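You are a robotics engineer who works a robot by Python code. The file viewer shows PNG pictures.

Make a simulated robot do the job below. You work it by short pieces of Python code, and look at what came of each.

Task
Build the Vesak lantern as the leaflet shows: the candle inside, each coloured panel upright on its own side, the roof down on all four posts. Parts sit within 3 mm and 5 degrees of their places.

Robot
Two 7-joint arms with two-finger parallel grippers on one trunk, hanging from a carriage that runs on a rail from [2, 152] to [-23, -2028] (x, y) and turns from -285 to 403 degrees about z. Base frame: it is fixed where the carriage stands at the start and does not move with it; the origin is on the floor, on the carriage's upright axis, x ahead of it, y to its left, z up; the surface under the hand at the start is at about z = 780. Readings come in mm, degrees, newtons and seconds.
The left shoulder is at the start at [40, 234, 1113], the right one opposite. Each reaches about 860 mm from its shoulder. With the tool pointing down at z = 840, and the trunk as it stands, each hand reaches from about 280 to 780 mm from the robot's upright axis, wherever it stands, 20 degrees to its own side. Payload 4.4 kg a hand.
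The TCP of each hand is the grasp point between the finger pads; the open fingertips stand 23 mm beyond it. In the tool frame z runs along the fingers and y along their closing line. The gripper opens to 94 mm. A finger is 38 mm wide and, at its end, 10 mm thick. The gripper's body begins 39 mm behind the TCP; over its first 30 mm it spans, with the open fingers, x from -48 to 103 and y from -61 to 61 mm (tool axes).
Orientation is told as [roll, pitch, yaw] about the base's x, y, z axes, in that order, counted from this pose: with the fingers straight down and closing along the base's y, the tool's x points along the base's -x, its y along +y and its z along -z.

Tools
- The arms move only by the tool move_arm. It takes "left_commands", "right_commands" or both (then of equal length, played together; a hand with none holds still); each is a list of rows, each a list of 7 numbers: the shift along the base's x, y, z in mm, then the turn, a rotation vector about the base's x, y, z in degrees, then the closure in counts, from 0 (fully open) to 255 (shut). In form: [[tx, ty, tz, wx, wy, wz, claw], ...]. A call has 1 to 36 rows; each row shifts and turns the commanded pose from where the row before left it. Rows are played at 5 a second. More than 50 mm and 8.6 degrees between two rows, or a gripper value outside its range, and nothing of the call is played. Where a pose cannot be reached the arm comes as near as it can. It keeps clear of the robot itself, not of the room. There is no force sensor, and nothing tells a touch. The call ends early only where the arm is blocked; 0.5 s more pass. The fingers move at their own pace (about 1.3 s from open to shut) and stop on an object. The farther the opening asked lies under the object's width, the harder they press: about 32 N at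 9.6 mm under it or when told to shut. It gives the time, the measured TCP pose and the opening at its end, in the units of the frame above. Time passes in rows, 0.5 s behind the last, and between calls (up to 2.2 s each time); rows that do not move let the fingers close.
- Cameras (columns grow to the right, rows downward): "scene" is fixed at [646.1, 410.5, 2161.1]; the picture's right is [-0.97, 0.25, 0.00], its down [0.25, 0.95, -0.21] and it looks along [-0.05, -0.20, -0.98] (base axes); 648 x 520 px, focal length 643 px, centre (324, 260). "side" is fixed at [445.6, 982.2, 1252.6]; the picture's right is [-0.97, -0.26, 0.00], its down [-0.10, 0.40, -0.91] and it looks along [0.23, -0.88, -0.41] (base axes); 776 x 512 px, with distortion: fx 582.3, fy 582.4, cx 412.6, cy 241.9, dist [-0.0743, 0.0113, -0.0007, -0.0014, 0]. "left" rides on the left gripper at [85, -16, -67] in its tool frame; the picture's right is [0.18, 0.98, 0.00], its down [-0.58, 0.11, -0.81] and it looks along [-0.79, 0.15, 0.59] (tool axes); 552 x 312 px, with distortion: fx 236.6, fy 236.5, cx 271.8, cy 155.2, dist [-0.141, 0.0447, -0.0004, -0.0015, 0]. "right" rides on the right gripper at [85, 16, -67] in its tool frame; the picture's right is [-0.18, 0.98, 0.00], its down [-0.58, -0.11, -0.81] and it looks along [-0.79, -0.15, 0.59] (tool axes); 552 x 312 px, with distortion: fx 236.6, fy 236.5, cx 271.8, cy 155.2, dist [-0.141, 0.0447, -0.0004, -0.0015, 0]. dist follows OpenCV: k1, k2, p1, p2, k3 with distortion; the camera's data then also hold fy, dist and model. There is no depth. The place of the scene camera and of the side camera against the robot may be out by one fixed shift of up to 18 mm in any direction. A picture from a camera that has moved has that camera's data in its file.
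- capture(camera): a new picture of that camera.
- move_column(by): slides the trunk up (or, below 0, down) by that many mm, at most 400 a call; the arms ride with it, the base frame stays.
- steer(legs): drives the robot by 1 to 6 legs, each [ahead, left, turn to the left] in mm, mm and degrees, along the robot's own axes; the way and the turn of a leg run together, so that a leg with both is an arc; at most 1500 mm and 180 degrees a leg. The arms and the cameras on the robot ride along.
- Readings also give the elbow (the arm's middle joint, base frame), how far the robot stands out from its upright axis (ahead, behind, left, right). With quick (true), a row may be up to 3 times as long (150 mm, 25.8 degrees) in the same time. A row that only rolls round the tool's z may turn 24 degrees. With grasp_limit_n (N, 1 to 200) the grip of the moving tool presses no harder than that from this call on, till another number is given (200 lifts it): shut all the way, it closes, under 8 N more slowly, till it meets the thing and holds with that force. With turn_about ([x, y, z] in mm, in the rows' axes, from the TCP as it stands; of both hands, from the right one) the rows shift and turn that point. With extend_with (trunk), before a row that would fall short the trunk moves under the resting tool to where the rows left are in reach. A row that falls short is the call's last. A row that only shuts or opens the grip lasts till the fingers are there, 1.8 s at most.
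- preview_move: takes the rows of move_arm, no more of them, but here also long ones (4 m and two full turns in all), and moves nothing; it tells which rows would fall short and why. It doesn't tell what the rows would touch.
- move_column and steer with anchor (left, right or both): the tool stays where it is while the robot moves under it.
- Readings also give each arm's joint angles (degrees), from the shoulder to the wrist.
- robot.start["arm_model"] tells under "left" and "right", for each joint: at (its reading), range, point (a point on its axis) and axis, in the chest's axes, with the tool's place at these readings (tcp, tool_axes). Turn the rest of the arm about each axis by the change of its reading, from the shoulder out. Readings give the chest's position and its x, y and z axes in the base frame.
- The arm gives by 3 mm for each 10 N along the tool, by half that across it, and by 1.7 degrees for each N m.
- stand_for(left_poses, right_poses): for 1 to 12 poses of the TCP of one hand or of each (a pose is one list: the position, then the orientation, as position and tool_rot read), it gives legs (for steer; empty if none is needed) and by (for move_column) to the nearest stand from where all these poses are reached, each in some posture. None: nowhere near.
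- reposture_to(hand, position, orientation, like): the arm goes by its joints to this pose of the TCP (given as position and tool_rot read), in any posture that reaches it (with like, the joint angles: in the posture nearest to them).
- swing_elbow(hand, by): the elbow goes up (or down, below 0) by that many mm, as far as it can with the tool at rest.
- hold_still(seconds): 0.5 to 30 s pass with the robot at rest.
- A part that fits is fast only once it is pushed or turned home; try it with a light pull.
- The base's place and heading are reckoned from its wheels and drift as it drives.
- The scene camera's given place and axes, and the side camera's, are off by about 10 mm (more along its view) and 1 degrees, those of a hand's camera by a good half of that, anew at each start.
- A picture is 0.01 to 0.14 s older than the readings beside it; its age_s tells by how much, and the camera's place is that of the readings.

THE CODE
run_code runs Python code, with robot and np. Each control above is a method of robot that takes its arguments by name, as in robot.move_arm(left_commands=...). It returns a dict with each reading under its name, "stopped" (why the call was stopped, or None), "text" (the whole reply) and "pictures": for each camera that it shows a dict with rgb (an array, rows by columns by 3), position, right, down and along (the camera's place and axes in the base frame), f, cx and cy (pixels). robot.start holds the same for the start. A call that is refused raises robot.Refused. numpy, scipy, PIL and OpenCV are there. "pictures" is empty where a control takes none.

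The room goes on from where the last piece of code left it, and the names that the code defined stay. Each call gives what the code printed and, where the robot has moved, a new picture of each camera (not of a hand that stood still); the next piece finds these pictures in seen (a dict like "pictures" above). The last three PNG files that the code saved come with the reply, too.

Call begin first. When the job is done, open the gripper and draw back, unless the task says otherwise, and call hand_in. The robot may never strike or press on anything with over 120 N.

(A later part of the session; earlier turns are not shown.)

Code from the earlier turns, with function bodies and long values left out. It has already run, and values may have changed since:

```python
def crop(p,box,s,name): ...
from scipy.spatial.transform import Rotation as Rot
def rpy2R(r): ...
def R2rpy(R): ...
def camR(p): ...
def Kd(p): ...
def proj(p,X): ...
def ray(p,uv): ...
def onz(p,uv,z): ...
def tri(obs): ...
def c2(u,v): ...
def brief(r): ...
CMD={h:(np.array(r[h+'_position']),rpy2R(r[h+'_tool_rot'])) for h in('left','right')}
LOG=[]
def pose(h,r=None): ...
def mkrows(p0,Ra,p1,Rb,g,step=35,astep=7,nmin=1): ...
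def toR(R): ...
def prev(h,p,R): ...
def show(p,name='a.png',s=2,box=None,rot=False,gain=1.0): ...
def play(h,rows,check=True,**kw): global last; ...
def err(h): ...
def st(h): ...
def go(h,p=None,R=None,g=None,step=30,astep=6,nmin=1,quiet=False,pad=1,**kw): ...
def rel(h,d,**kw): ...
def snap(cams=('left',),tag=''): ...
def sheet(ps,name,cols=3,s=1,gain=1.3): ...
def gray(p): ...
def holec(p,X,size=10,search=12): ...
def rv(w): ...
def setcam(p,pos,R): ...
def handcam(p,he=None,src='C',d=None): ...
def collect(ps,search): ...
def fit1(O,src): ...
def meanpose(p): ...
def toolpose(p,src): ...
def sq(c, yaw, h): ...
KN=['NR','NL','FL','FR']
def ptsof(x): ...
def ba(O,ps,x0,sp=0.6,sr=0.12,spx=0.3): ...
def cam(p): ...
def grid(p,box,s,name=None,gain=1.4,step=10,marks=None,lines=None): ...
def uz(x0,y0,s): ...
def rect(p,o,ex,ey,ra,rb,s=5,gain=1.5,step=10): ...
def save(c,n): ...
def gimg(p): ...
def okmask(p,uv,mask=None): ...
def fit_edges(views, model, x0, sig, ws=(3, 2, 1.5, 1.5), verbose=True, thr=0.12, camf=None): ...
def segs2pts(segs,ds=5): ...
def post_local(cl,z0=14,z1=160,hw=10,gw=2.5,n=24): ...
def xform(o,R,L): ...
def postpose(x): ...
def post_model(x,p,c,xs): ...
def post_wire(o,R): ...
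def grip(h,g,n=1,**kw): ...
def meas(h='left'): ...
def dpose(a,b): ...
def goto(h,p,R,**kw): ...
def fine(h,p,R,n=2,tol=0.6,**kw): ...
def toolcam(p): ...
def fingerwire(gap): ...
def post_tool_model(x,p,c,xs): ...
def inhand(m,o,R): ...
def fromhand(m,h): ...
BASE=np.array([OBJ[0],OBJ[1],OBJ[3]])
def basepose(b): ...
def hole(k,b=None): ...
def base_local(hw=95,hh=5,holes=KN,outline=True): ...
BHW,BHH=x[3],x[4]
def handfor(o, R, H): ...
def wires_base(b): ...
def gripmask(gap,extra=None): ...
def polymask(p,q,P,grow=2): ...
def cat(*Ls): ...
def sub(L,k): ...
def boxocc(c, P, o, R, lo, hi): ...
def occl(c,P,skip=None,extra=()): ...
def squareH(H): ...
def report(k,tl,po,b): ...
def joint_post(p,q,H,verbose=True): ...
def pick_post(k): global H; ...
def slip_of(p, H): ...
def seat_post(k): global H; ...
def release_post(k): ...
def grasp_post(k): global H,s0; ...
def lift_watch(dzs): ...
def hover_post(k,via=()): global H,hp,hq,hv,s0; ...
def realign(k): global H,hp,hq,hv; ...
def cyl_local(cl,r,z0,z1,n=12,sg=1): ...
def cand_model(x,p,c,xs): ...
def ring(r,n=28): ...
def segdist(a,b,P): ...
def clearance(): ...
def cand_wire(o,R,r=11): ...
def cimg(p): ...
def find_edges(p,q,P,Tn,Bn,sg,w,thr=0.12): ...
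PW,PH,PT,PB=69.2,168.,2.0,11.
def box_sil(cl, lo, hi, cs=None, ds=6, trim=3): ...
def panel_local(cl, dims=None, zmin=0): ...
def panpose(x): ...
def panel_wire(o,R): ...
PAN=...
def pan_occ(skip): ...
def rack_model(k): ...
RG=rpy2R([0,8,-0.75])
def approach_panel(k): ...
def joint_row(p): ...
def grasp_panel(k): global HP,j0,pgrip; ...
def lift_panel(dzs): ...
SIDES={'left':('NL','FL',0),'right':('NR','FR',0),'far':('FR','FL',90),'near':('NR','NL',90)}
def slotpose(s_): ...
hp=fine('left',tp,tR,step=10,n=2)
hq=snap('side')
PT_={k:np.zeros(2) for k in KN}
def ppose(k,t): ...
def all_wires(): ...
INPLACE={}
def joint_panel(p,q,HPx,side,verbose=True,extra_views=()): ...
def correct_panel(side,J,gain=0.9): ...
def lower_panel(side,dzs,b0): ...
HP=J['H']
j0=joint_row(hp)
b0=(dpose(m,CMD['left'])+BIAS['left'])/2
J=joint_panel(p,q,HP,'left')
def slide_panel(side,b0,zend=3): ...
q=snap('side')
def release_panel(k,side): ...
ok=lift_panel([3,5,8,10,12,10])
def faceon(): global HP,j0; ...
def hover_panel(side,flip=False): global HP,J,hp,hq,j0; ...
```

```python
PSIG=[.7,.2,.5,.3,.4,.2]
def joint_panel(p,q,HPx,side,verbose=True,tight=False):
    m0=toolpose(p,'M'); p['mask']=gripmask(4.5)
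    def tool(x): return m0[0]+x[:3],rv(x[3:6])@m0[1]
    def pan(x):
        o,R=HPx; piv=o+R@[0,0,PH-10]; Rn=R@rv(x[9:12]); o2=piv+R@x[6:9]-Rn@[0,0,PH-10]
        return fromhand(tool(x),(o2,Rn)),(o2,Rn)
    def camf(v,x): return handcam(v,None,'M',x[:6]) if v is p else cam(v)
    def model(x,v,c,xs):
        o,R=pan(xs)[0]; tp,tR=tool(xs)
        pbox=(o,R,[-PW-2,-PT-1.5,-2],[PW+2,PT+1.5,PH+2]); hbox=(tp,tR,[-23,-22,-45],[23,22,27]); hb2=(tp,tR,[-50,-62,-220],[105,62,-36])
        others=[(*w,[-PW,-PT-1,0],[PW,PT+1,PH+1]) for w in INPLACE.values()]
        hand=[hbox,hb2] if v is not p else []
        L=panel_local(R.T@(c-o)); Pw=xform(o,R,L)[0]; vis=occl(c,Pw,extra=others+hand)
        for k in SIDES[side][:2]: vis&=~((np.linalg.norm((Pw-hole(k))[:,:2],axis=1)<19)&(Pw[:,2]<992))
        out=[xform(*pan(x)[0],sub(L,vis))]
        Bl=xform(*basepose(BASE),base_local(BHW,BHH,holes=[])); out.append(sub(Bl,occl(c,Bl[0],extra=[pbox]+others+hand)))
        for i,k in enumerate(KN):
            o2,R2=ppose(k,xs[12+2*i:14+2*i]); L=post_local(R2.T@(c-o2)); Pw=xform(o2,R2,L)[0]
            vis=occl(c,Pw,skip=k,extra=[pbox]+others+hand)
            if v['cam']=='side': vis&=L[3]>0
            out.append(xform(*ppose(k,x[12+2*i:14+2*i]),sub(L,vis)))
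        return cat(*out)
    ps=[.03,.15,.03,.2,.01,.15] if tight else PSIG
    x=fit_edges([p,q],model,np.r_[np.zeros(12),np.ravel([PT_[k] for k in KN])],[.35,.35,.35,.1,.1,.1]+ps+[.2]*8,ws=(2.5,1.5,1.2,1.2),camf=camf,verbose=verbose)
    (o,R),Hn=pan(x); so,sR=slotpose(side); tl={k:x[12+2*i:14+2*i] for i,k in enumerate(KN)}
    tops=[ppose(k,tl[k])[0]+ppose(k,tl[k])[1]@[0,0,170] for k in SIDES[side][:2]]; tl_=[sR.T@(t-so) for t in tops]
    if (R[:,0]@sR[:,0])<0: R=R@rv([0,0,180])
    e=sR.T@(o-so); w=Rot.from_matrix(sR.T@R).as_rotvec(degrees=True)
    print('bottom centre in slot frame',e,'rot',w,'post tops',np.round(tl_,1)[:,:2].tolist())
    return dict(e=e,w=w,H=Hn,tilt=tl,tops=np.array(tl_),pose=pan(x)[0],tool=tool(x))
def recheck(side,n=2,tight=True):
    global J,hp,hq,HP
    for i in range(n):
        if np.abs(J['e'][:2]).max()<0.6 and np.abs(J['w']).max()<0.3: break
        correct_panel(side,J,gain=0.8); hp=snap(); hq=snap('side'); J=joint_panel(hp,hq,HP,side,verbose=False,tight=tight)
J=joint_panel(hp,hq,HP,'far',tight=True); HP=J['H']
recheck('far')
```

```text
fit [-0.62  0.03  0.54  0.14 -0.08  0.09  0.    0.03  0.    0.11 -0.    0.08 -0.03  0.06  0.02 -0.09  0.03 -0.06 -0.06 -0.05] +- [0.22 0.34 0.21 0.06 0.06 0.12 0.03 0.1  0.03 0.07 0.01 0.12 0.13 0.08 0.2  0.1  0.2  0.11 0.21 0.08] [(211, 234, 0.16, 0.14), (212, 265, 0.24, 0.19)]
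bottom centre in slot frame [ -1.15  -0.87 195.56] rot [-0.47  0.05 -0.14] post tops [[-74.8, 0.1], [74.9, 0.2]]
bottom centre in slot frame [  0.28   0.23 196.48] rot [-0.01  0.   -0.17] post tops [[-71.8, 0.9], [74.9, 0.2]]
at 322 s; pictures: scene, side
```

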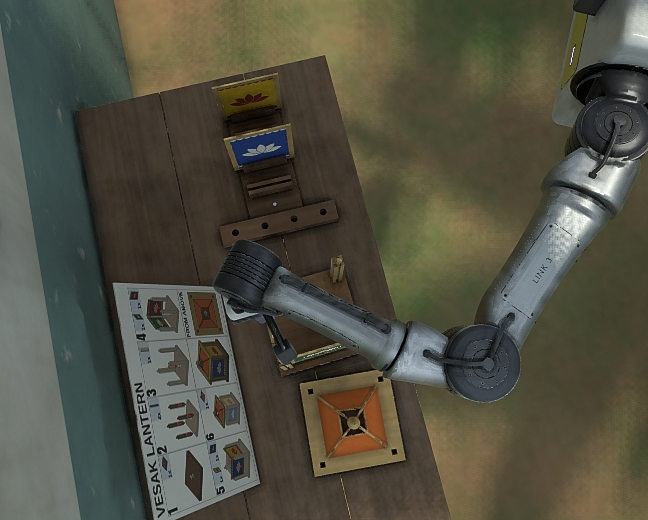

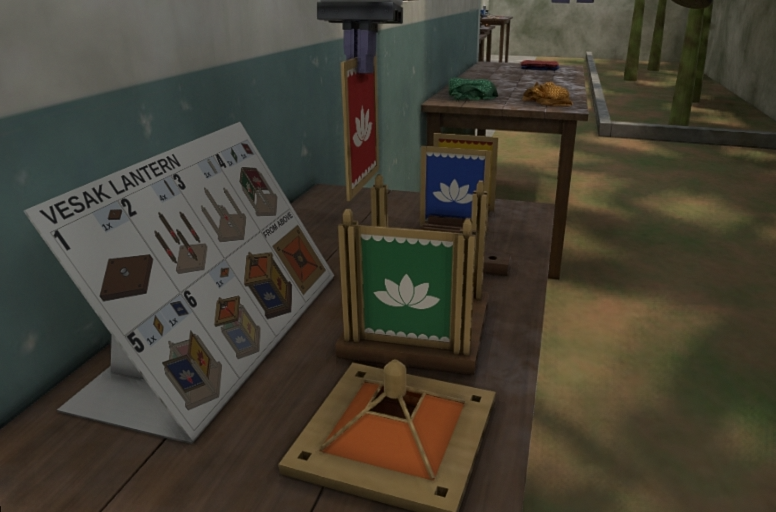

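```python
j0=joint_row(hp); b0=dpose(J['tool'],CMD['left'])
ok=lower_panel('far',[5,5,5,5,5,5,5,8,8],b0)
p=LOG[-1]; q=snap('side'); J=joint_panel(p,q,HP,'far',tight=True)
save(np.hstack([grid(q,(320,90,420,260),6,gain=1.8),grid(p,(200,0,320,170),6,gain=1.8)]),'b.png')
```

```text
bottom [ -0.35   0.69 190.52] lag [-0.01 -0.46 -0.97 -0.06  0.11 -0.04] -58.0
bottom [  0.91   1.   185.  ] lag [-0.25  0.65 -1.49 -0.02  0.15 -0.07] -58.0
bottom [ -0.81  -0.29 181.35] lag [ 0.84 -1.05 -0.13 -0.01  0.06 -0.08] -58.0
bottom [ -0.43  -0.47 175.74] lag [ 1.21 -0.68 -0.75 -0.    0.13 -0.05] -58.0
bottom [ -0.98   0.14 171.77] lag [ 0.67 -1.03  0.29 -0.08  0.15 -0.05] -58.0
bottom [ -0.64  -1.01 166.14] lag [ 1.59 -0.87 -0.34 -0.01  0.07  0.01] -58.0
bottom [  0.12  -1.27 161.1 ] lag [ 1.95  0.03 -0.38 -0.05  0.11  0.01] -58.05
bottom [  0.49  -0.29 151.6 ] lag [ 1.07  0.17 -1.89  0.02  0.15 -0.01] -58.0
bottom [  0.88   0.35 144.36] lag [ 0.35  0.55 -1.12  0.02  0.13 -0.05] -58.0
fit [-0.31 -0.06  0.85  0.02 -0.09  0.18  0.    0.    0.   -0.02 -0.   -0.   -0.1   0.03  0.02 -0.1   0.03 -0.06 -0.07 -0.24] +- [0.24 0.32 0.24 0.06 0.08 0.12 0.03 0.09 0.03 0.07 0.01 0.1  0.16 0.08 0.2  0.1  0.2  0.11 0.23 0.15] [(223, 213, 0.18, 0.11), (224, 230, 0.25, 0.22)]
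bottom centre in slot frame [  0.89   0.44 145.21] rot [ 0.08 -0.03 -0.03] post tops [[-74.8, 0.7], [74.9, 0.2]]
at 329 s; pictures: scene, left, side, b.png
```

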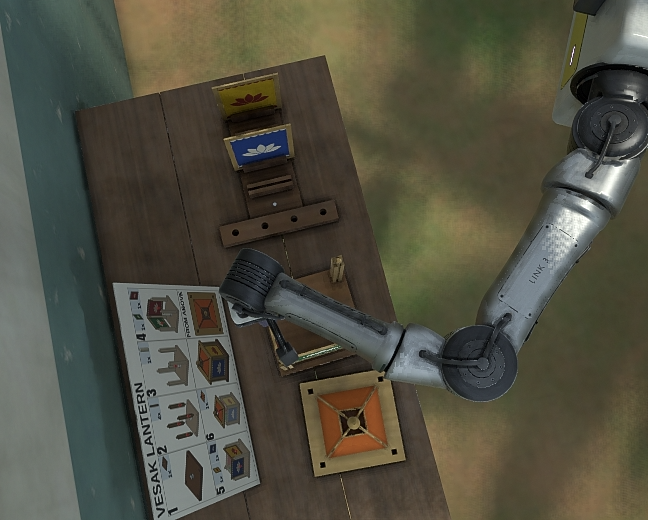

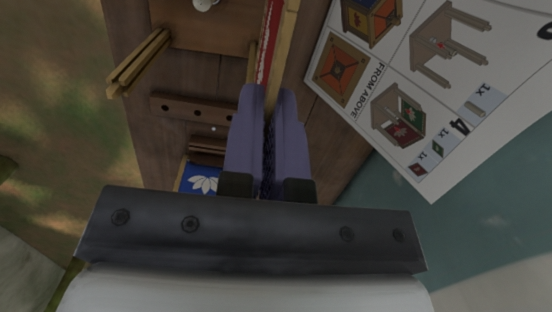

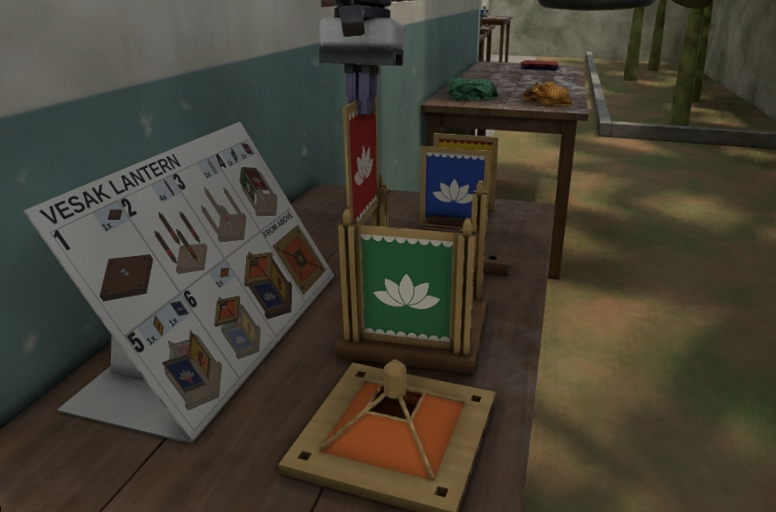

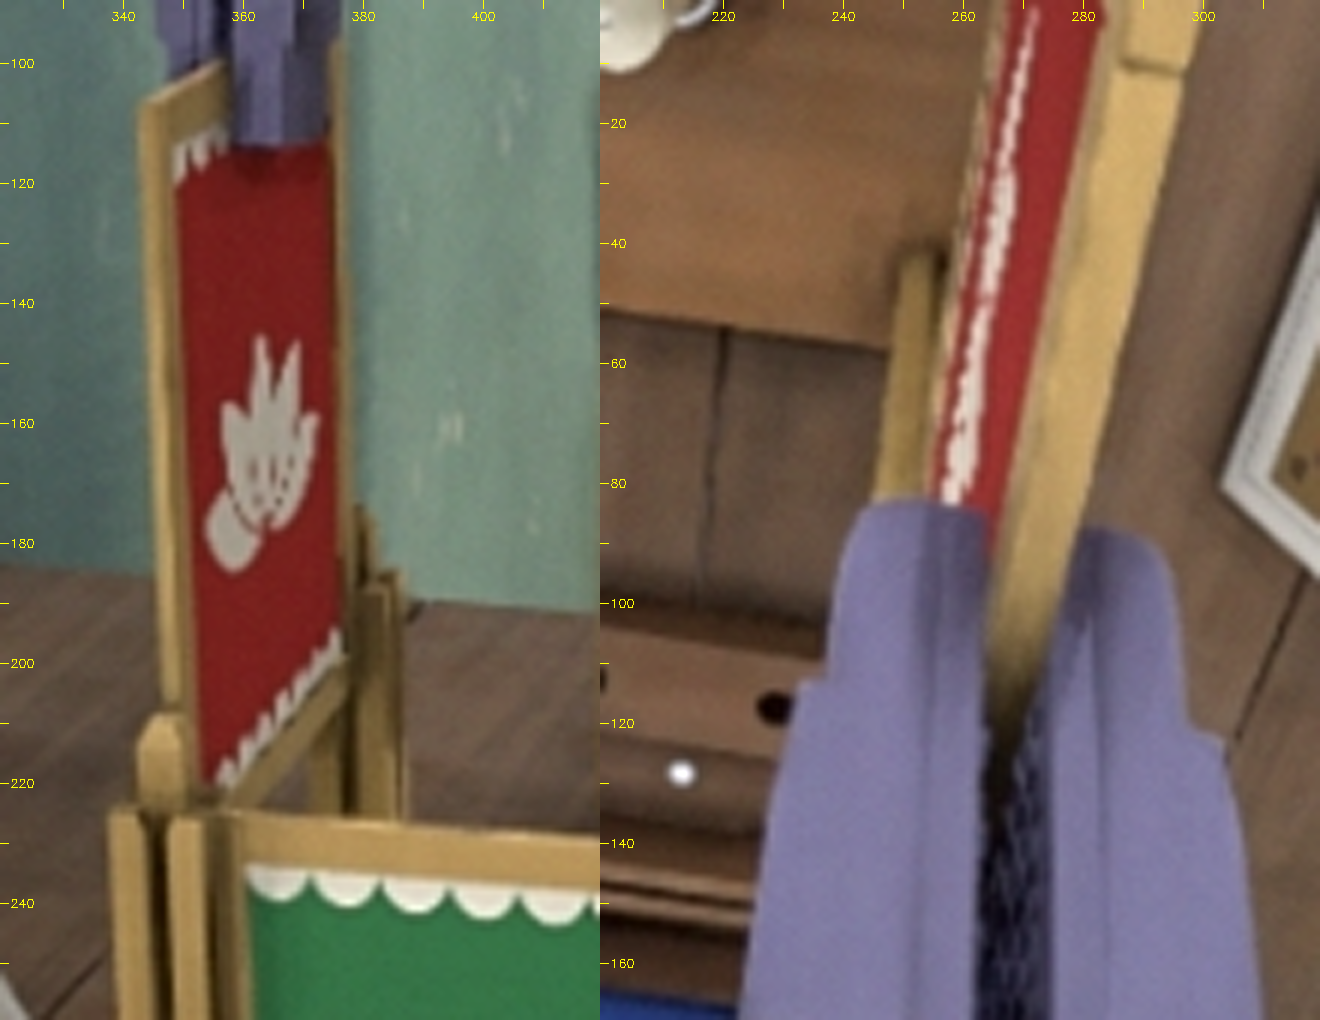

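```python
b0[2]-=0.7
ok=slide_panel('far',b0,zend=4)
if ok: lower_panel('far',[3,2,2],b0)
q=snap('side'); grid(q,(320,150,500,330),5,'b.png',gain=1.8);
```

```text
z 144.4 mid [0.86 0.12] rot [ 0.16 -0.02 -0.21] lag -0.4 -58.0
z 133.0 mid [ 1.4  -0.19] rot [ 0.12 -0.01 -0.18] lag 0.2 -58.0
z 120.9 mid [ 0.16 -0.67] rot [ 0.15  0.01 -0.17] lag 0.1 -57.95
z 108.3 mid [-0.12 -0.7 ] rot [0.15 0.02 0.35] lag -0.5 -58.0
z 96.6 mid [-0.11 -0.31] rot [0.14 0.01 0.3 ] lag -0.2 -57.95
z 84.9 mid [0.44 0.23] rot [ 0.13 -0.04 -0.13] lag 0.1 -57.95
z 72.1 mid [-0.03  0.89] rot [ 0.26 -0.01 -0.13] lag -0.7 -58.0
z 60.7 mid [0.05 1.16] rot [ 0.16 -0.03 -0.12] lag -0.0 -57.95
z 47.4 mid [-0.49  0.47] rot [-0.21  0.03  0.21] lag -1.4 -58.0
z 37.6 mid [-0.41 -0.1 ] rot [-0.04  0.06  0.05] lag 0.8 -58.0
z 24.3 mid [-0.53 -1.58] rot [ 0.01 -0.01  0.07] lag -0.5 -58.0
z 12.6 mid [-0.87 -1.2 ] rot [-0.06  0.05  0.01] lag -0.2 -58.0
z 3.7 mid [-0.13  0.33] rot [-0.1   0.01  0.05] lag -0.3 -58.0
bottom [-0.42 -0.24  1.6 ] lag [ 1.38 -0.56  0.6  -0.01  0.2   0.31] -58.0
bottom [ 1.07 -0.13 -0.86] lag [ 1.29  1.29  0.14 -0.13  0.22  0.25] -57.95
bottom [ 0.63  0.06 -0.29] lag [ 1.23  1.19  2.71 -0.25  0.26  0.21] -57.95
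at 344 s; pictures: scene, left, side, b.png
```

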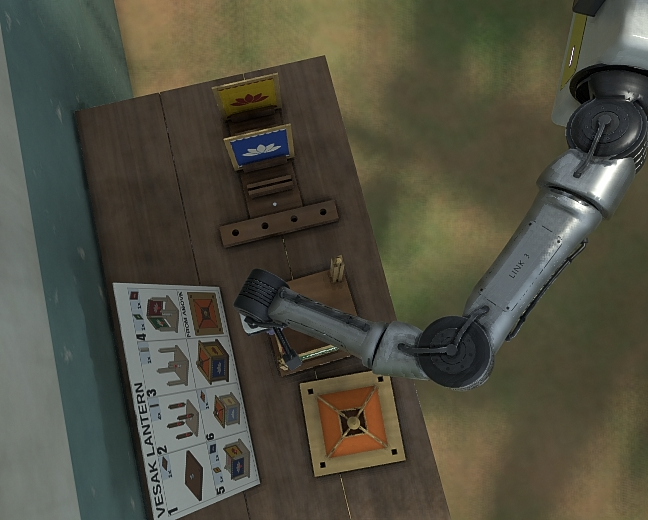

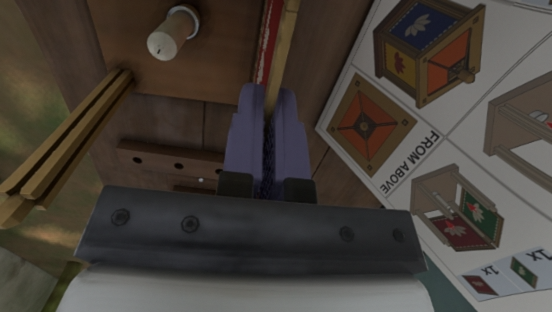

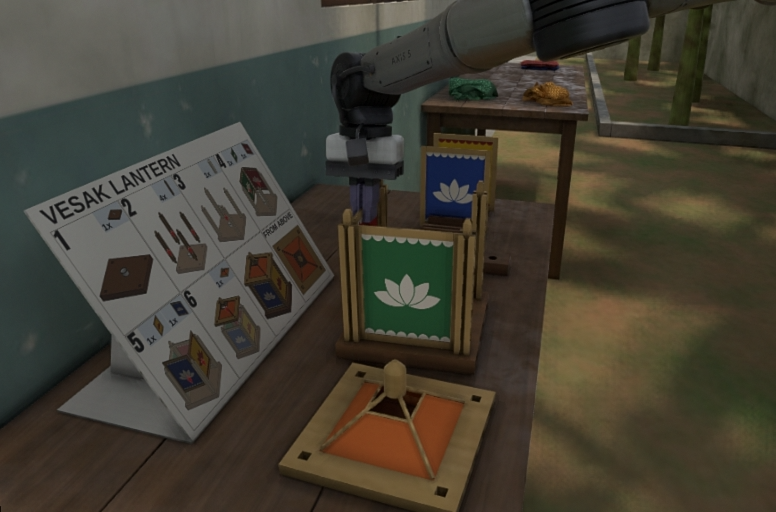

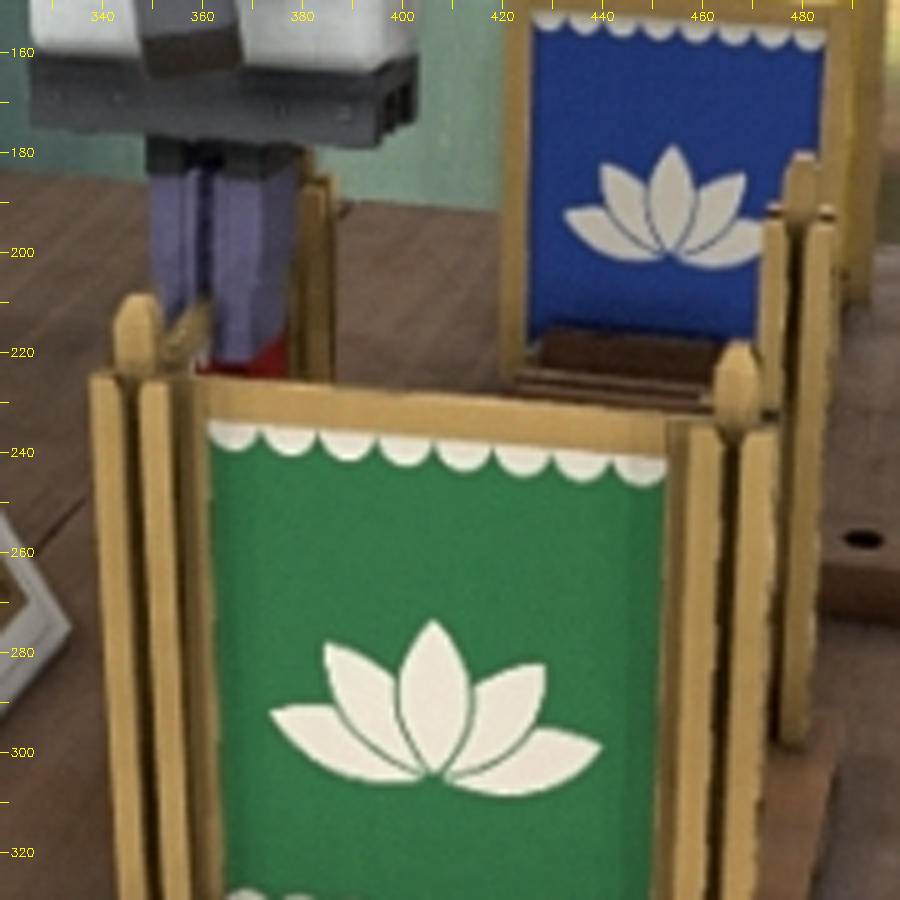

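```python
rel('left',[0,0,1],quiet=True); release_panel('red','far')
goto('left',[640,100,1070],rpy2R([0,8,-30])); goto('left',[630,-100,1050],RG)
p=approach_panel('yellow'); st('left')
```

```text
gap 8.6
gap 31.2
at [ 632.9 -226.5  957.9] [-0.12  7.83 -0.75] off [-0.86  0.51 -0.12 -0.12 -0.17  0.02] n 2 J [ 70  11 -77  43  77 -86  60] gap 31.2
left cmd [ 633.3 -224.8  958.4] [ 0.3  8.2 -0.5] err [-0.6 -1.6 -0.9 -0.5 -0.5 -0.2] gap 31.2 J [ 70  11 -77  43  77 -86  60] elb [ 478   42 1177] cz 1296.7
at 358 s; pictures: scene, left, side, a.png
```

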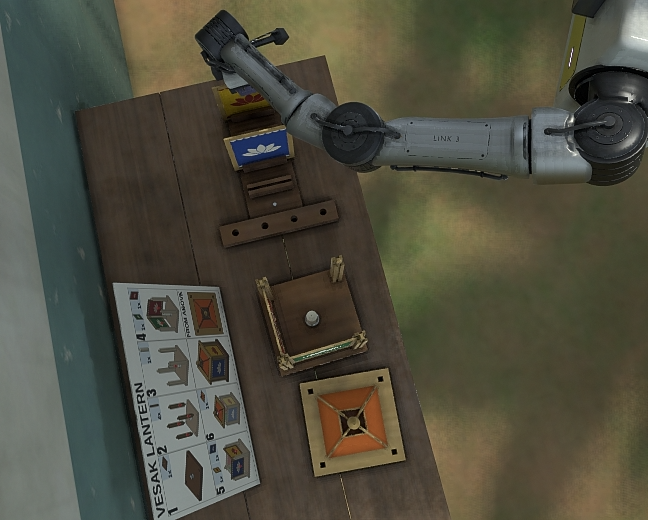

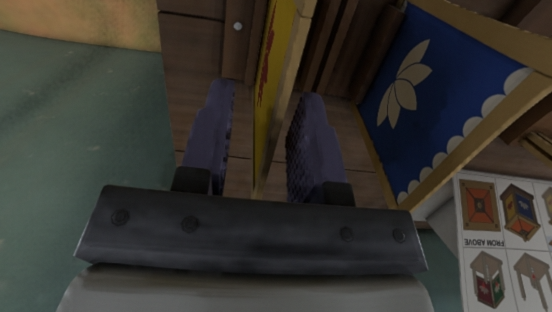

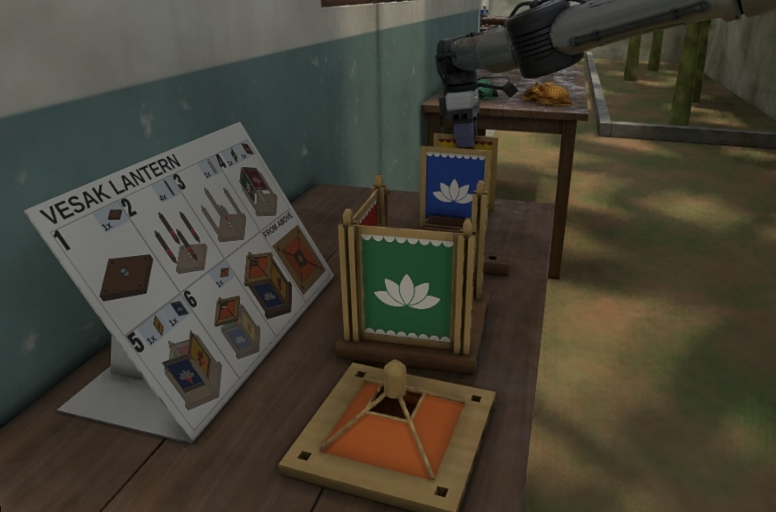

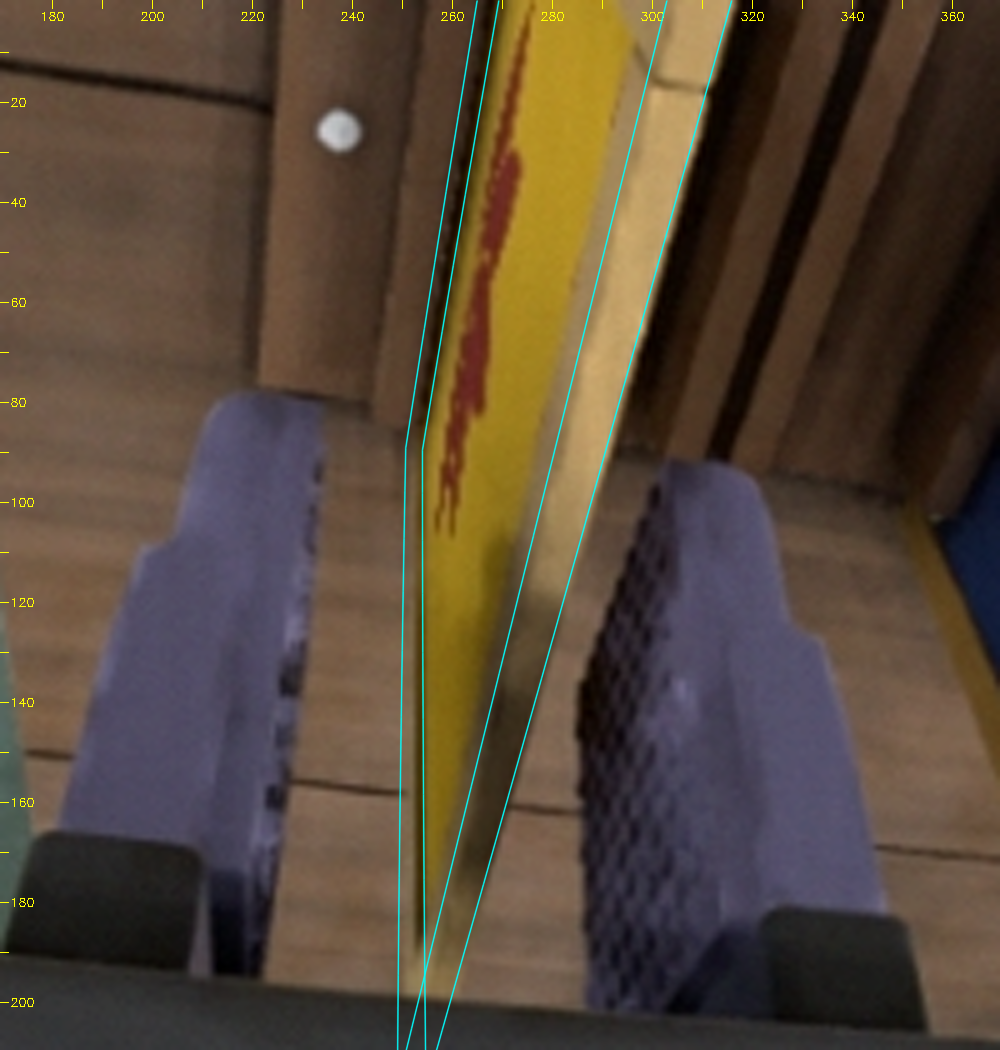

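```python
grasp_panel('yellow'); ok=lift_panel([3,5,8,10,12,10]); assert ok
go('left',[*CMD['left'][0][:2],1190],step=20,quiet=True)
hover_panel('right'); HP=J['H']; recheck('right')
```

```text
gap 18.2
gap 12.4
gap 6.5
gap 2.9
[ 633.15 -226.86  957.78] [-0.1   7.84 -0.74]
[-23.77   0.   168.11]
(np.float64(-59.4), np.float64(-2.64))
z 961.3 [ 0.57 -0.62  0.57 -0.01 -0.01 -0.01] (np.float64(-59.4), np.float64(-2.67))
z 965.6 [ 0.44 -1.26 -0.21 -0.03  0.    0.03] (np.float64(-59.4), np.float64(-2.52))
z 973.6 [ 0.02 -0.87 -0.21  0.08 -0.06  0.02] (np.float64(-59.4), np.float64(-2.39))
z 984.7 [ 0.79 -1.56  0.89 -0.   -0.03 -0.01] (np.float64(-59.4), np.float64(-2.47))
z 997.1 [ 1.15 -1.06  1.34 -0.1  -0.08  0.01] (np.float64(-59.4), np.float64(-2.51))
z 1005.0 [ 0.83 -1.16 -0.73  0.01 -0.02 -0.02] (np.float64(-59.35), np.float64(-2.92))
left cmd [ 621.4  197.8 1192.3] [0.4 8.1 2. ] err [ 1.  -2.9 -0.9 -0.1 -0.4 -0.3] gap 2.9 J [  84   76  -74  101   97 -105   57] elb [ 430  432 1294] cz 1296.6
at [ 621.4  195.2 1167.9] [-0.19  8.02  1.72] off [ 0.16 -0.78  0.12 -0.19  0.18 -0.03] n 2 J [  82   77  -75  101   96 -102   56] gap 2.9
(np.float64(-59.35), np.float64(-2.83))
fit [-0.07 -0.09 -0.2   0.01  0.01  0.   -0.34  0.36 -0.42  0.72  0.17 -0.04 -0.    0.06  0.02 -0.1  -0.01 -0.08  0.37 -0.8 ] +- [0.33 0.33 0.53 0.06 0.08 0.09 0.37 0.18 0.55 0.1  0.15 0.17 0.2  0.09 0.2  0.1  0.15 0.09 0.13 0.17] [(254, 88, 0.12, -0.04), (255, 278, 0.29, 0.22)]
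bottom centre in slot frame [ -1.34   0.95 195.5 ] rot [ 0.54  0.37 -0.07] post tops [[-74.8, 0.0], [72.6, -1.0]]
bottom centre in slot frame [  0.21   1.91 195.16] rot [ 0.46 -0.16 -0.13] post tops [[-74.8, 0.0], [72.5, -0.6]]
bottom centre in slot frame [  0.16  -3.65 195.15] rot [-1.1  -0.24 -0.03] post tops [[-74.8, 0.0], [72.6, -1.0]]
at 377 s; pictures: scene, left, side, a.png, b.png
```

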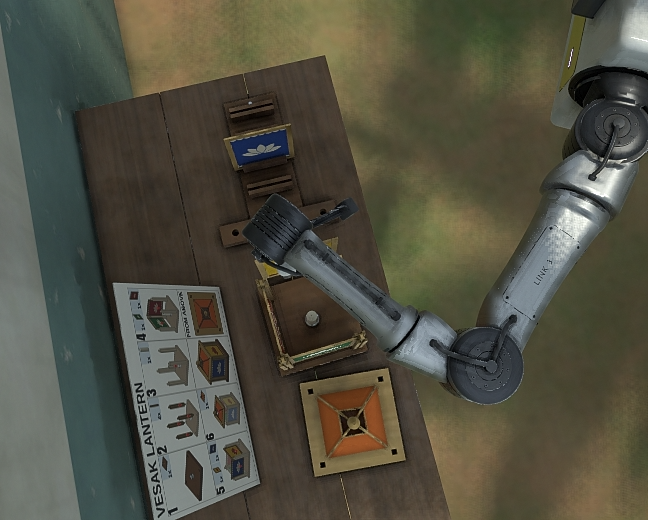

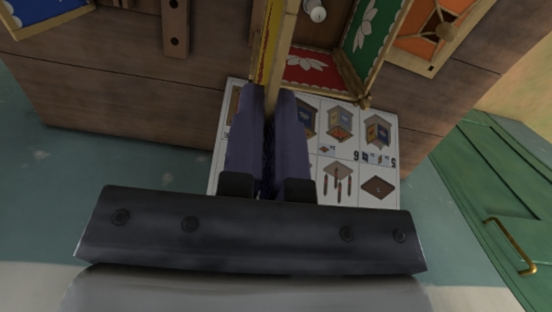

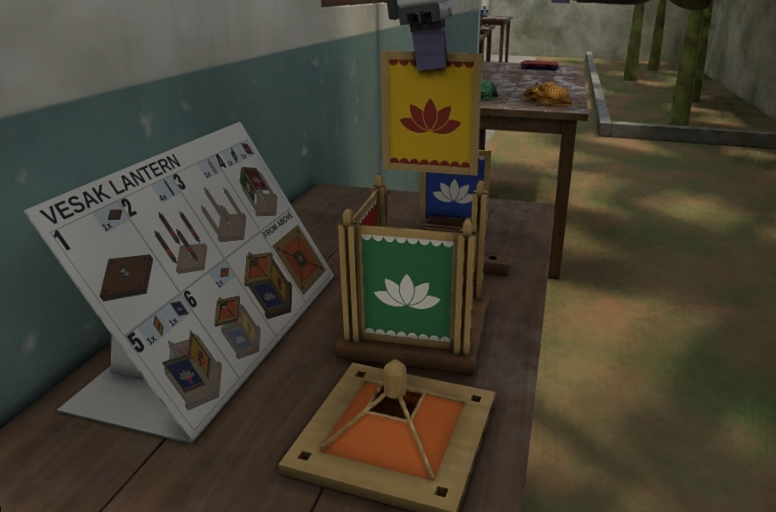

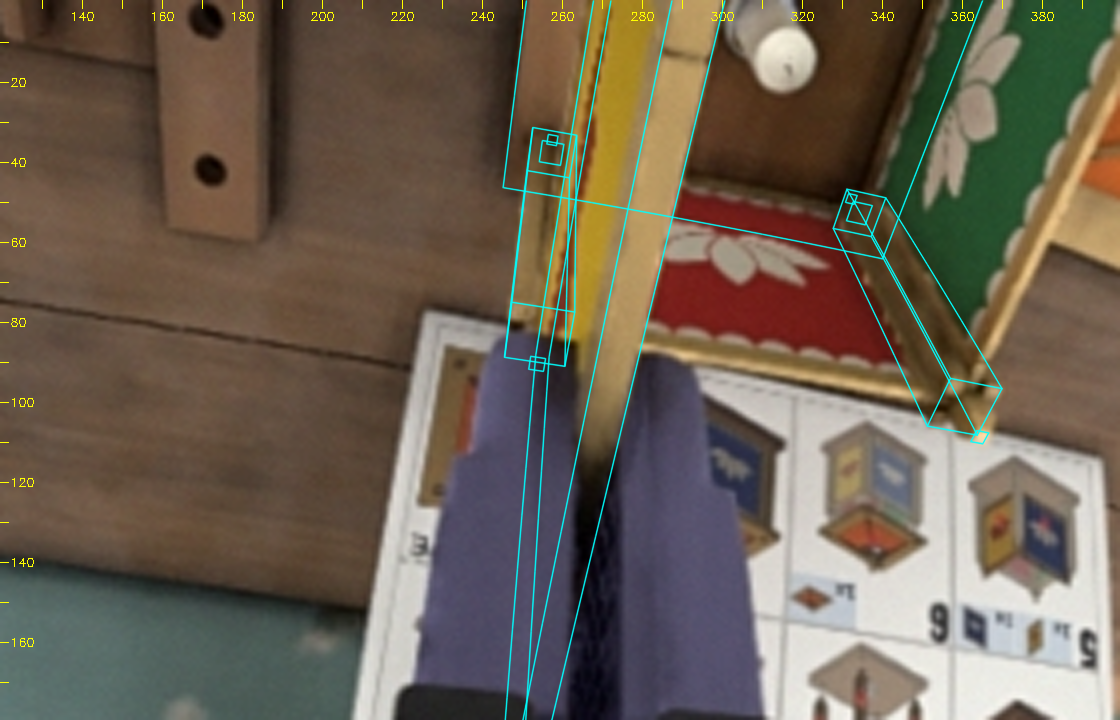

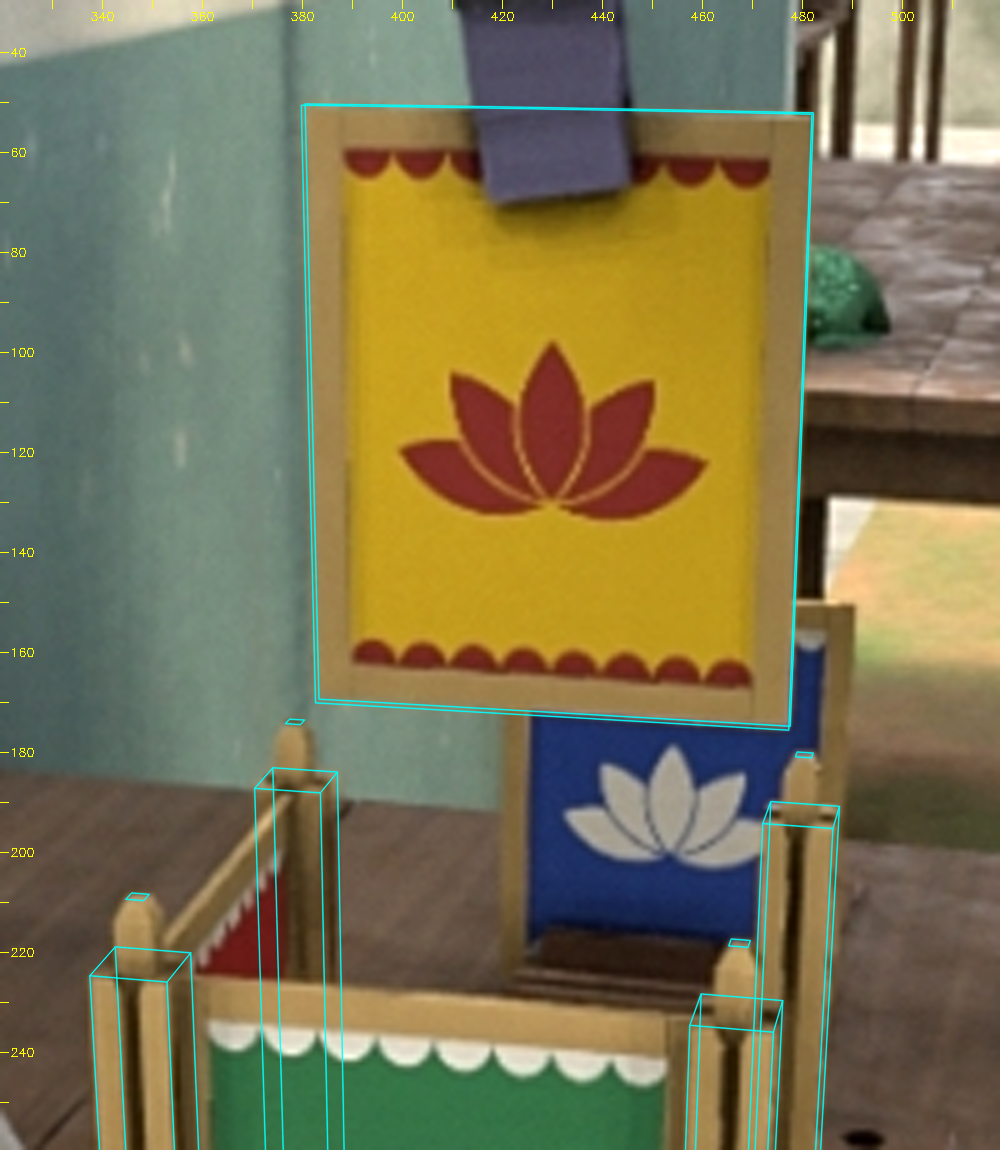

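```python
HPy=squareH((HP[0],HP[1])); print(HP[0],HPy[0])
Wn=panel_wire(*HPy)
save(np.hstack([grid(v,(245,0,305,100),8,gain=1.8) for v in(LOG[167],LOG[211],hp)]),'a.png')
ids=[v['id'] for v in LOG if v['cam']=='left' and v['gap']['left']<3.1]; print(ids)
save(np.hstack([grid(v,(245,0,305,100),8,lines=[proj(toolcam(v),L[:10]) for L in Wn],gain=1.8) for v in(LOG[167],LOG[ids[6]],hp)]),'b.png')
print(toolpose(hp,'M')[0],R2rpy(toolpose(hp,'M')[1]))
```

```text
[-23.03   2.34 168.62] [-23.03   0.   168.62]
Traceback (most recent call last):
  File "code56", line 5, in <module>
    ids=[v['id'] for v in LOG if v['cam']=='left' and v['gap']['left']<3.1]; print(ids)
                                                      ~^^^^^^^
KeyError: 'gap'
at 377 s; pictures: a.png
```

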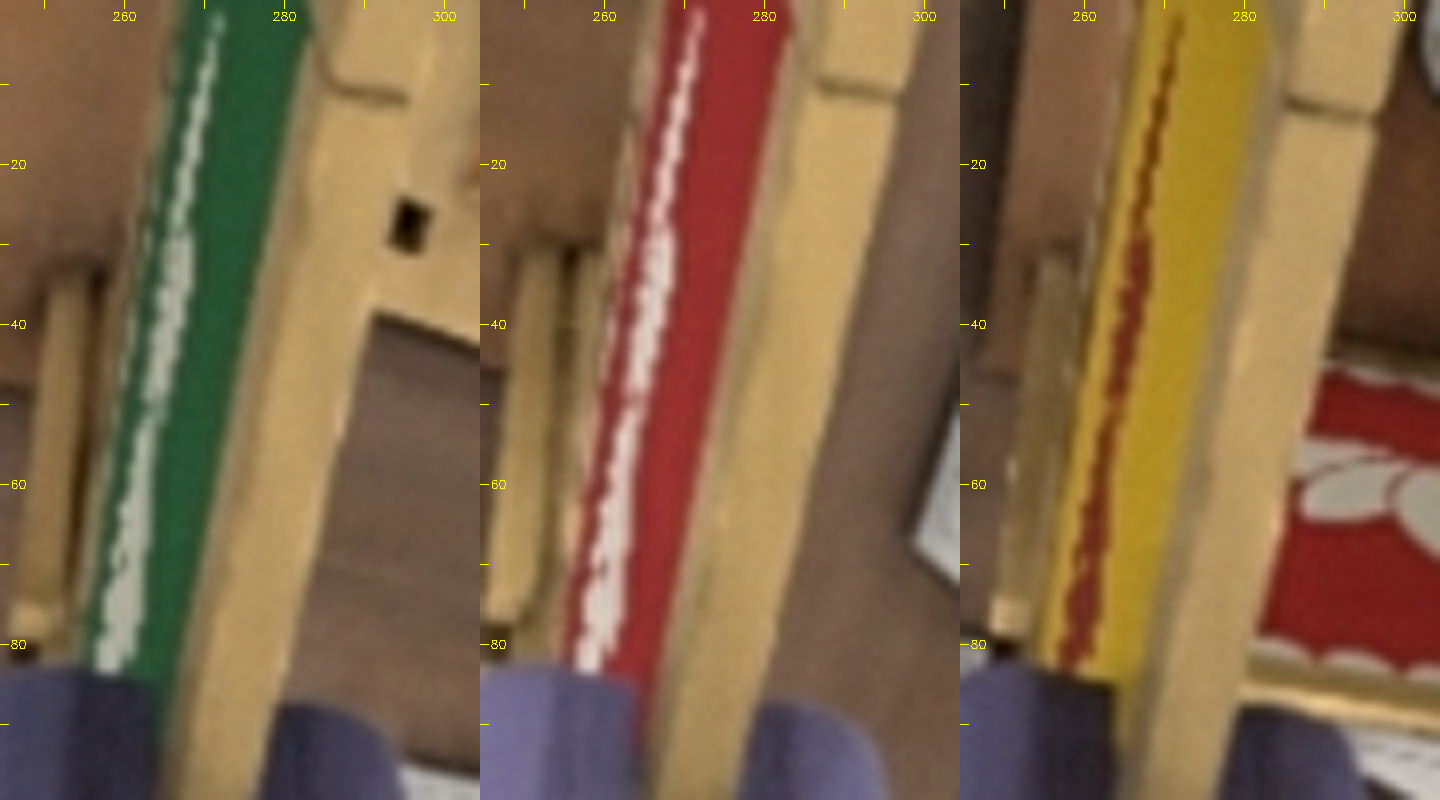

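```python
def joint_panel(p,q,HPx,side,verbose=True,tight=False):
    m0=toolpose(p,'M'); p['mask']=gripmask(4.5)
    def tool(x): return m0[0]+x[:3],rv(x[3:6])@m0[1]
    def pan(x):
        if tight: return fromhand(tool(x),HPx),HPx
        o,R=HPx; piv=o+R@[0,0,PH-10]; Rn=R@rv([0,x[8],0]); o2=piv+R@[x[6],0,x[7]]-Rn@[0,0,PH-10]
        return fromhand(tool(x),(o2,Rn)),(o2,Rn)
    def camf(v,x): return handcam(v,None,'M',x[:6]) if v is p else cam(v)
    def model(x,v,c,xs):
        o,R=pan(xs)[0]; tp,tR=tool(xs)
        pbox=(o,R,[-PW-2,-PT-2.5,-2],[PW+2,PT+2.5,PH+2]); hbox=(tp,tR,[-23,-22,-45],[23,22,27]); hb2=(tp,tR,[-50,-62,-220],[105,62,-36])
        others=[(*w,[-PW,-PT-2,0],[PW,PT+2,PH+1]) for w in INPLACE.values()]
        hand=[hbox,hb2] if v is not p else []; out=[]
        if v is not p:
            L=panel_local(R.T@(c-o)); Pw=xform(o,R,L)[0]; vis=occl(c,Pw,extra=others+hand)
            for k in SIDES[side][:2]: vis&=~((np.linalg.norm((Pw-hole(k))[:,:2],axis=1)<19)&(Pw[:,2]<992))
            out.append(xform(*pan(x)[0],sub(L,vis)))
        else:
            Bl=xform(*basepose(BASE),base_local(BHW,BHH,holes=[])); out.append(sub(Bl,occl(c,Bl[0],extra=[pbox]+others+hand)))
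            for k in KN:
                o2,R2=ppose(k,[0,0]); L=post_local(R2.T@(c-o2)); Pw=xform(o2,R2,L)
                vis=occl(c,Pw[0],skip=k,extra=[pbox]+others+hand)
                if v['cam']=='left' and any(np.linalg.norm((w[0]-o2)[:2])<80 for w in INPLACE.values()): vis&=L[3]==0
                out.append(sub(Pw,vis))
        return cat(*out)
    x=fit_edges([p,q],model,np.zeros(9),[.35,.35,.35,.1,.1,.1,.7,.5,.4],ws=(2,1.5,1.2,1.2),camf=camf,verbose=verbose)
    (o,R),Hn=pan(x); so,sR=slotpose(side)
    if (R[:,0]@sR[:,0])<0: R=R@rv([0,0,180])
    e=sR.T@(o-so); w=Rot.from_matrix(sR.T@R).as_rotvec(degrees=True)
    print('bottom centre in slot frame',e,'rot',w,'| by readings',sR.T@(fromhand(m0,Hn)[0]-so))
    return dict(e=e,w=w,H=Hn,pose=pan(x)[0],tool=tool(x))
HP=HPy
J=joint_panel(hp,hq,HP,'right'); HP=J['H']; recheck('right',n=3)
Wn=panel_wire(*J['pose'])+all_wires()+wires_base(BASE)
qq=handcam(hp,None,'M',dpose(J['tool'],toolpose(hp,'M')))
save(np.hstack([grid(hp,(230,0,310,110),8,gain=1.8),grid(hp,(230,0,310,110),8,lines=[proj(qq,L) for L in Wn],gain=1.8)]),'a.png')
grid(hq,(350,130,510,220),8,'b.png',lines=[proj(cam(hq),L) for L in Wn],gain=1.8);
```

```text
fit [-0.03  0.68  0.01  0.04 -0.03  0.04 -0.34 -0.   -0.23] +- [0.32 0.58 0.29 0.1  0.09 0.12 0.37 0.31 0.15] [(258, 34, 0.13, 0.06), (259, 113, 0.23, 0.02)]
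bottom centre in slot frame [  0.03  -2.55 195.32] rot [-0.78 -0.22 -0.01] | by readings [ -0.06  -3.36 195.3 ]
bottom centre in slot frame [  0.49  -0.49 195.65] rot [-0.2   0.06  0.44] | by readings [  1.13  -0.22 196.48]
bottom centre in slot frame [ -0.35  -0.17 195.5 ] rot [-0.14  0.03 -0.14] | by readings [  0.04  -0.15 195.76]
at 378 s; pictures: scene, side, a.png, b.png
```

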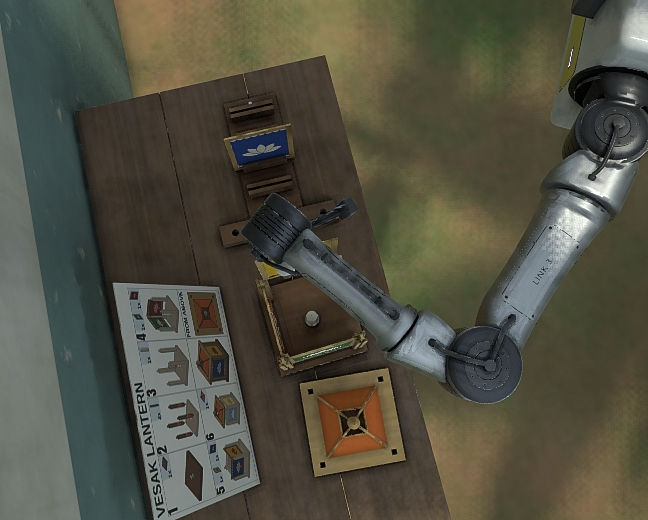

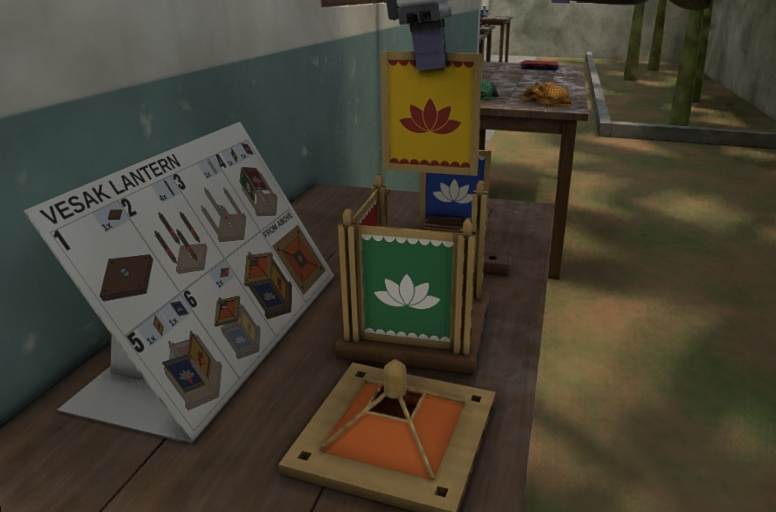

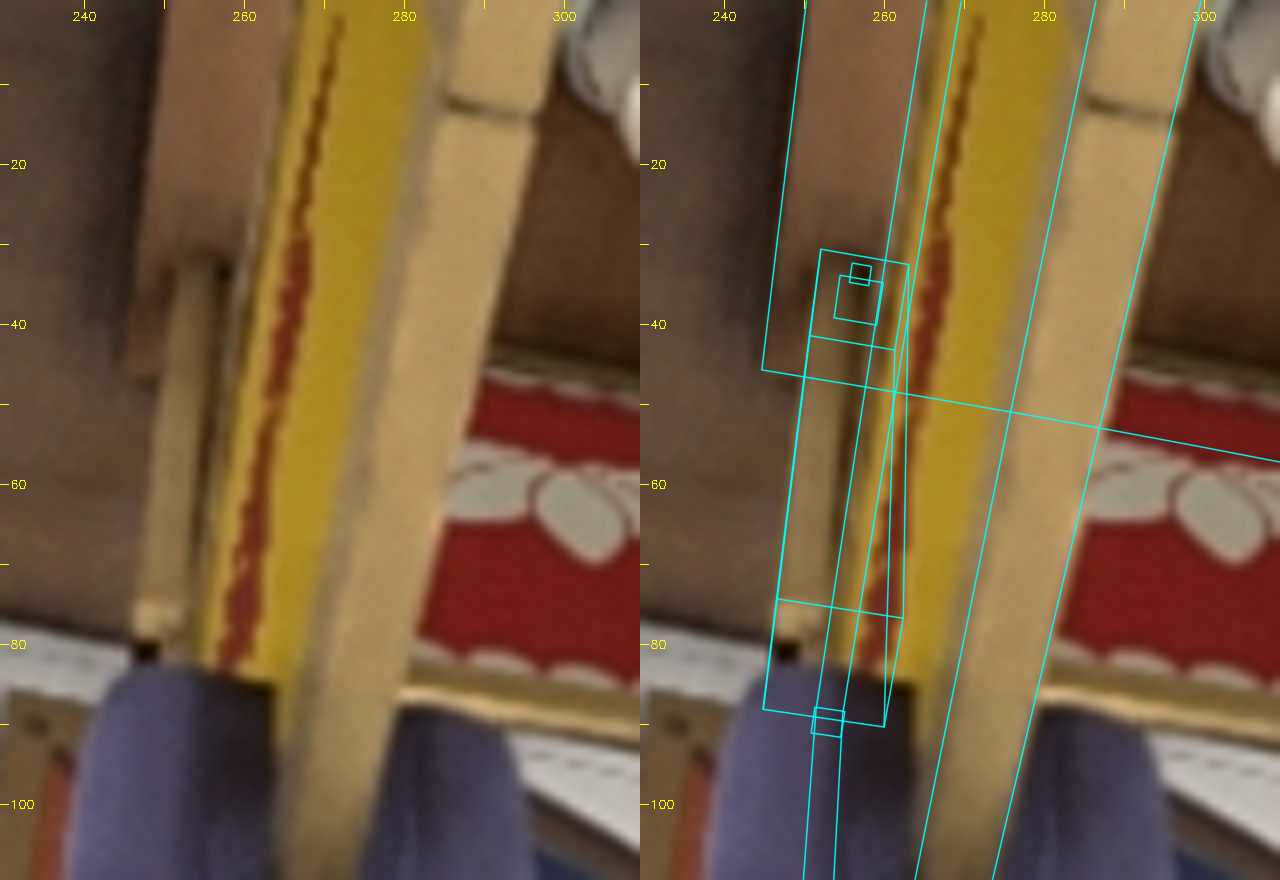

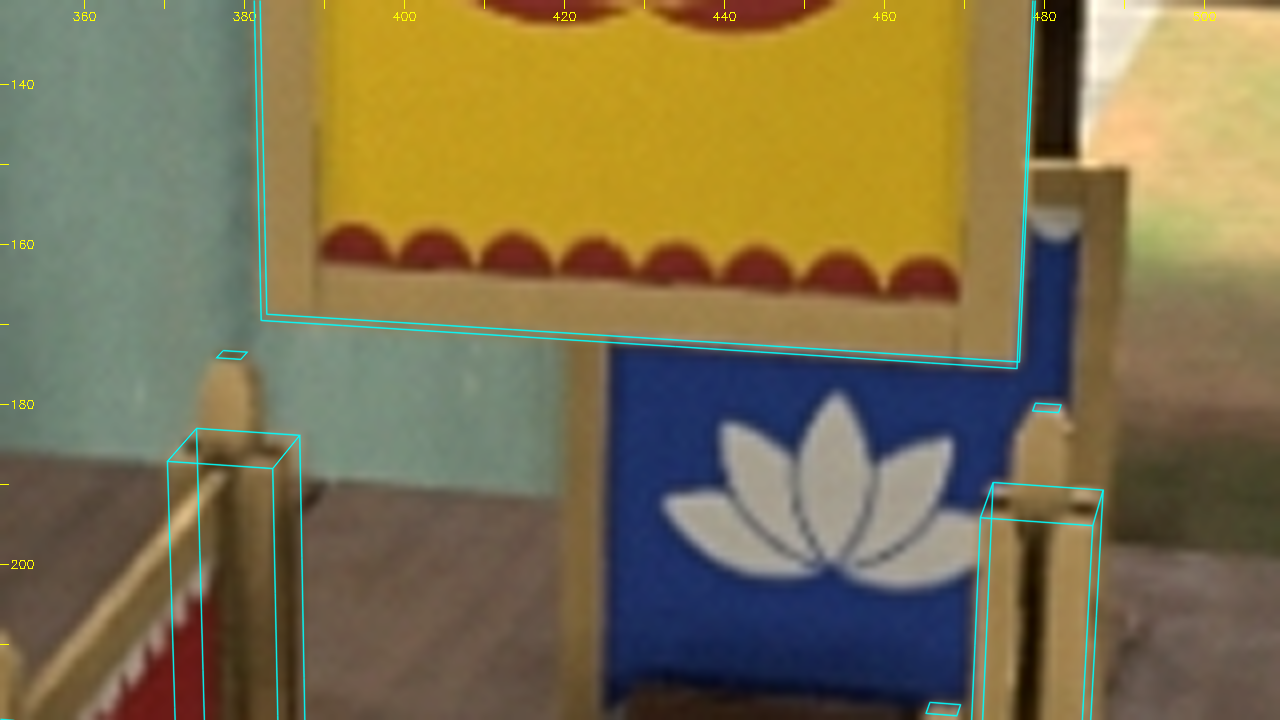

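```python
j0=joint_row(hp); b0=dpose(J['tool'],CMD['left'])
ok=lower_panel('right',[5,5,5,5,5,5,5,8,8],b0)
p=LOG[-1]; q=snap('side'); J=joint_panel(p,q,HP,'right',tight=True)
grid(q,(350,80,510,240),6,'b.png',gain=1.8);
```

```text
bottom [  0.64   0.06 189.94] lag [ 1.1   0.25 -0.56  0.    0.04 -0.02] -58.55
bottom [  0.9   -0.49 185.4 ] lag [ 1.46 -0.26 -0.1  -0.01  0.07 -0.01] -58.55
bottom [  0.45  -2.34 180.24] lag [ 0.86 -2.11 -0.26 -0.01 -0.   -0.01] -58.55
bottom [  0.46  -0.82 174.72] lag [ 0.99 -0.54 -0.78 -0.03  0.05 -0.01] -58.6
bottom [  0.04  -0.9  170.58] lag [ 0.55 -0.63  0.08 -0.03  0.04 -0.01] -58.6
bottom [ -0.27  -1.74 166.55] lag [ 0.3  -1.4   1.05 -0.06  0.06  0.08] -58.6
bottom [  0.42  -1.52 159.95] lag [ 1.03 -1.32 -0.55 -0.    0.07 -0.06] -58.55
bottom [  0.11  -1.51 151.88] lag [ 0.74 -1.22 -0.62 -0.04  0.08  0.  ] -58.55
bottom [ -0.39  -1.04 144.67] lag [ 0.03 -0.77  0.17 -0.03  0.01 -0.  ] -58.6
fit [-0.6   0.23 -0.06  0.03  0.01  0.07  0.    0.    0.  ] +- [0.18 0.44 0.16 0.08 0.08 0.19 0.7  0.5  0.4 ] [(272, 25, 0.17, -0.02), (273, 95, 0.22, 0.15)]
bottom centre in slot frame [ -1.01  -0.71 144.61] rot [-0.14  0.06 -0.06] | by readings [ -0.39  -1.04 144.67]
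at 385 s; pictures: scene, left, side, b.png
```

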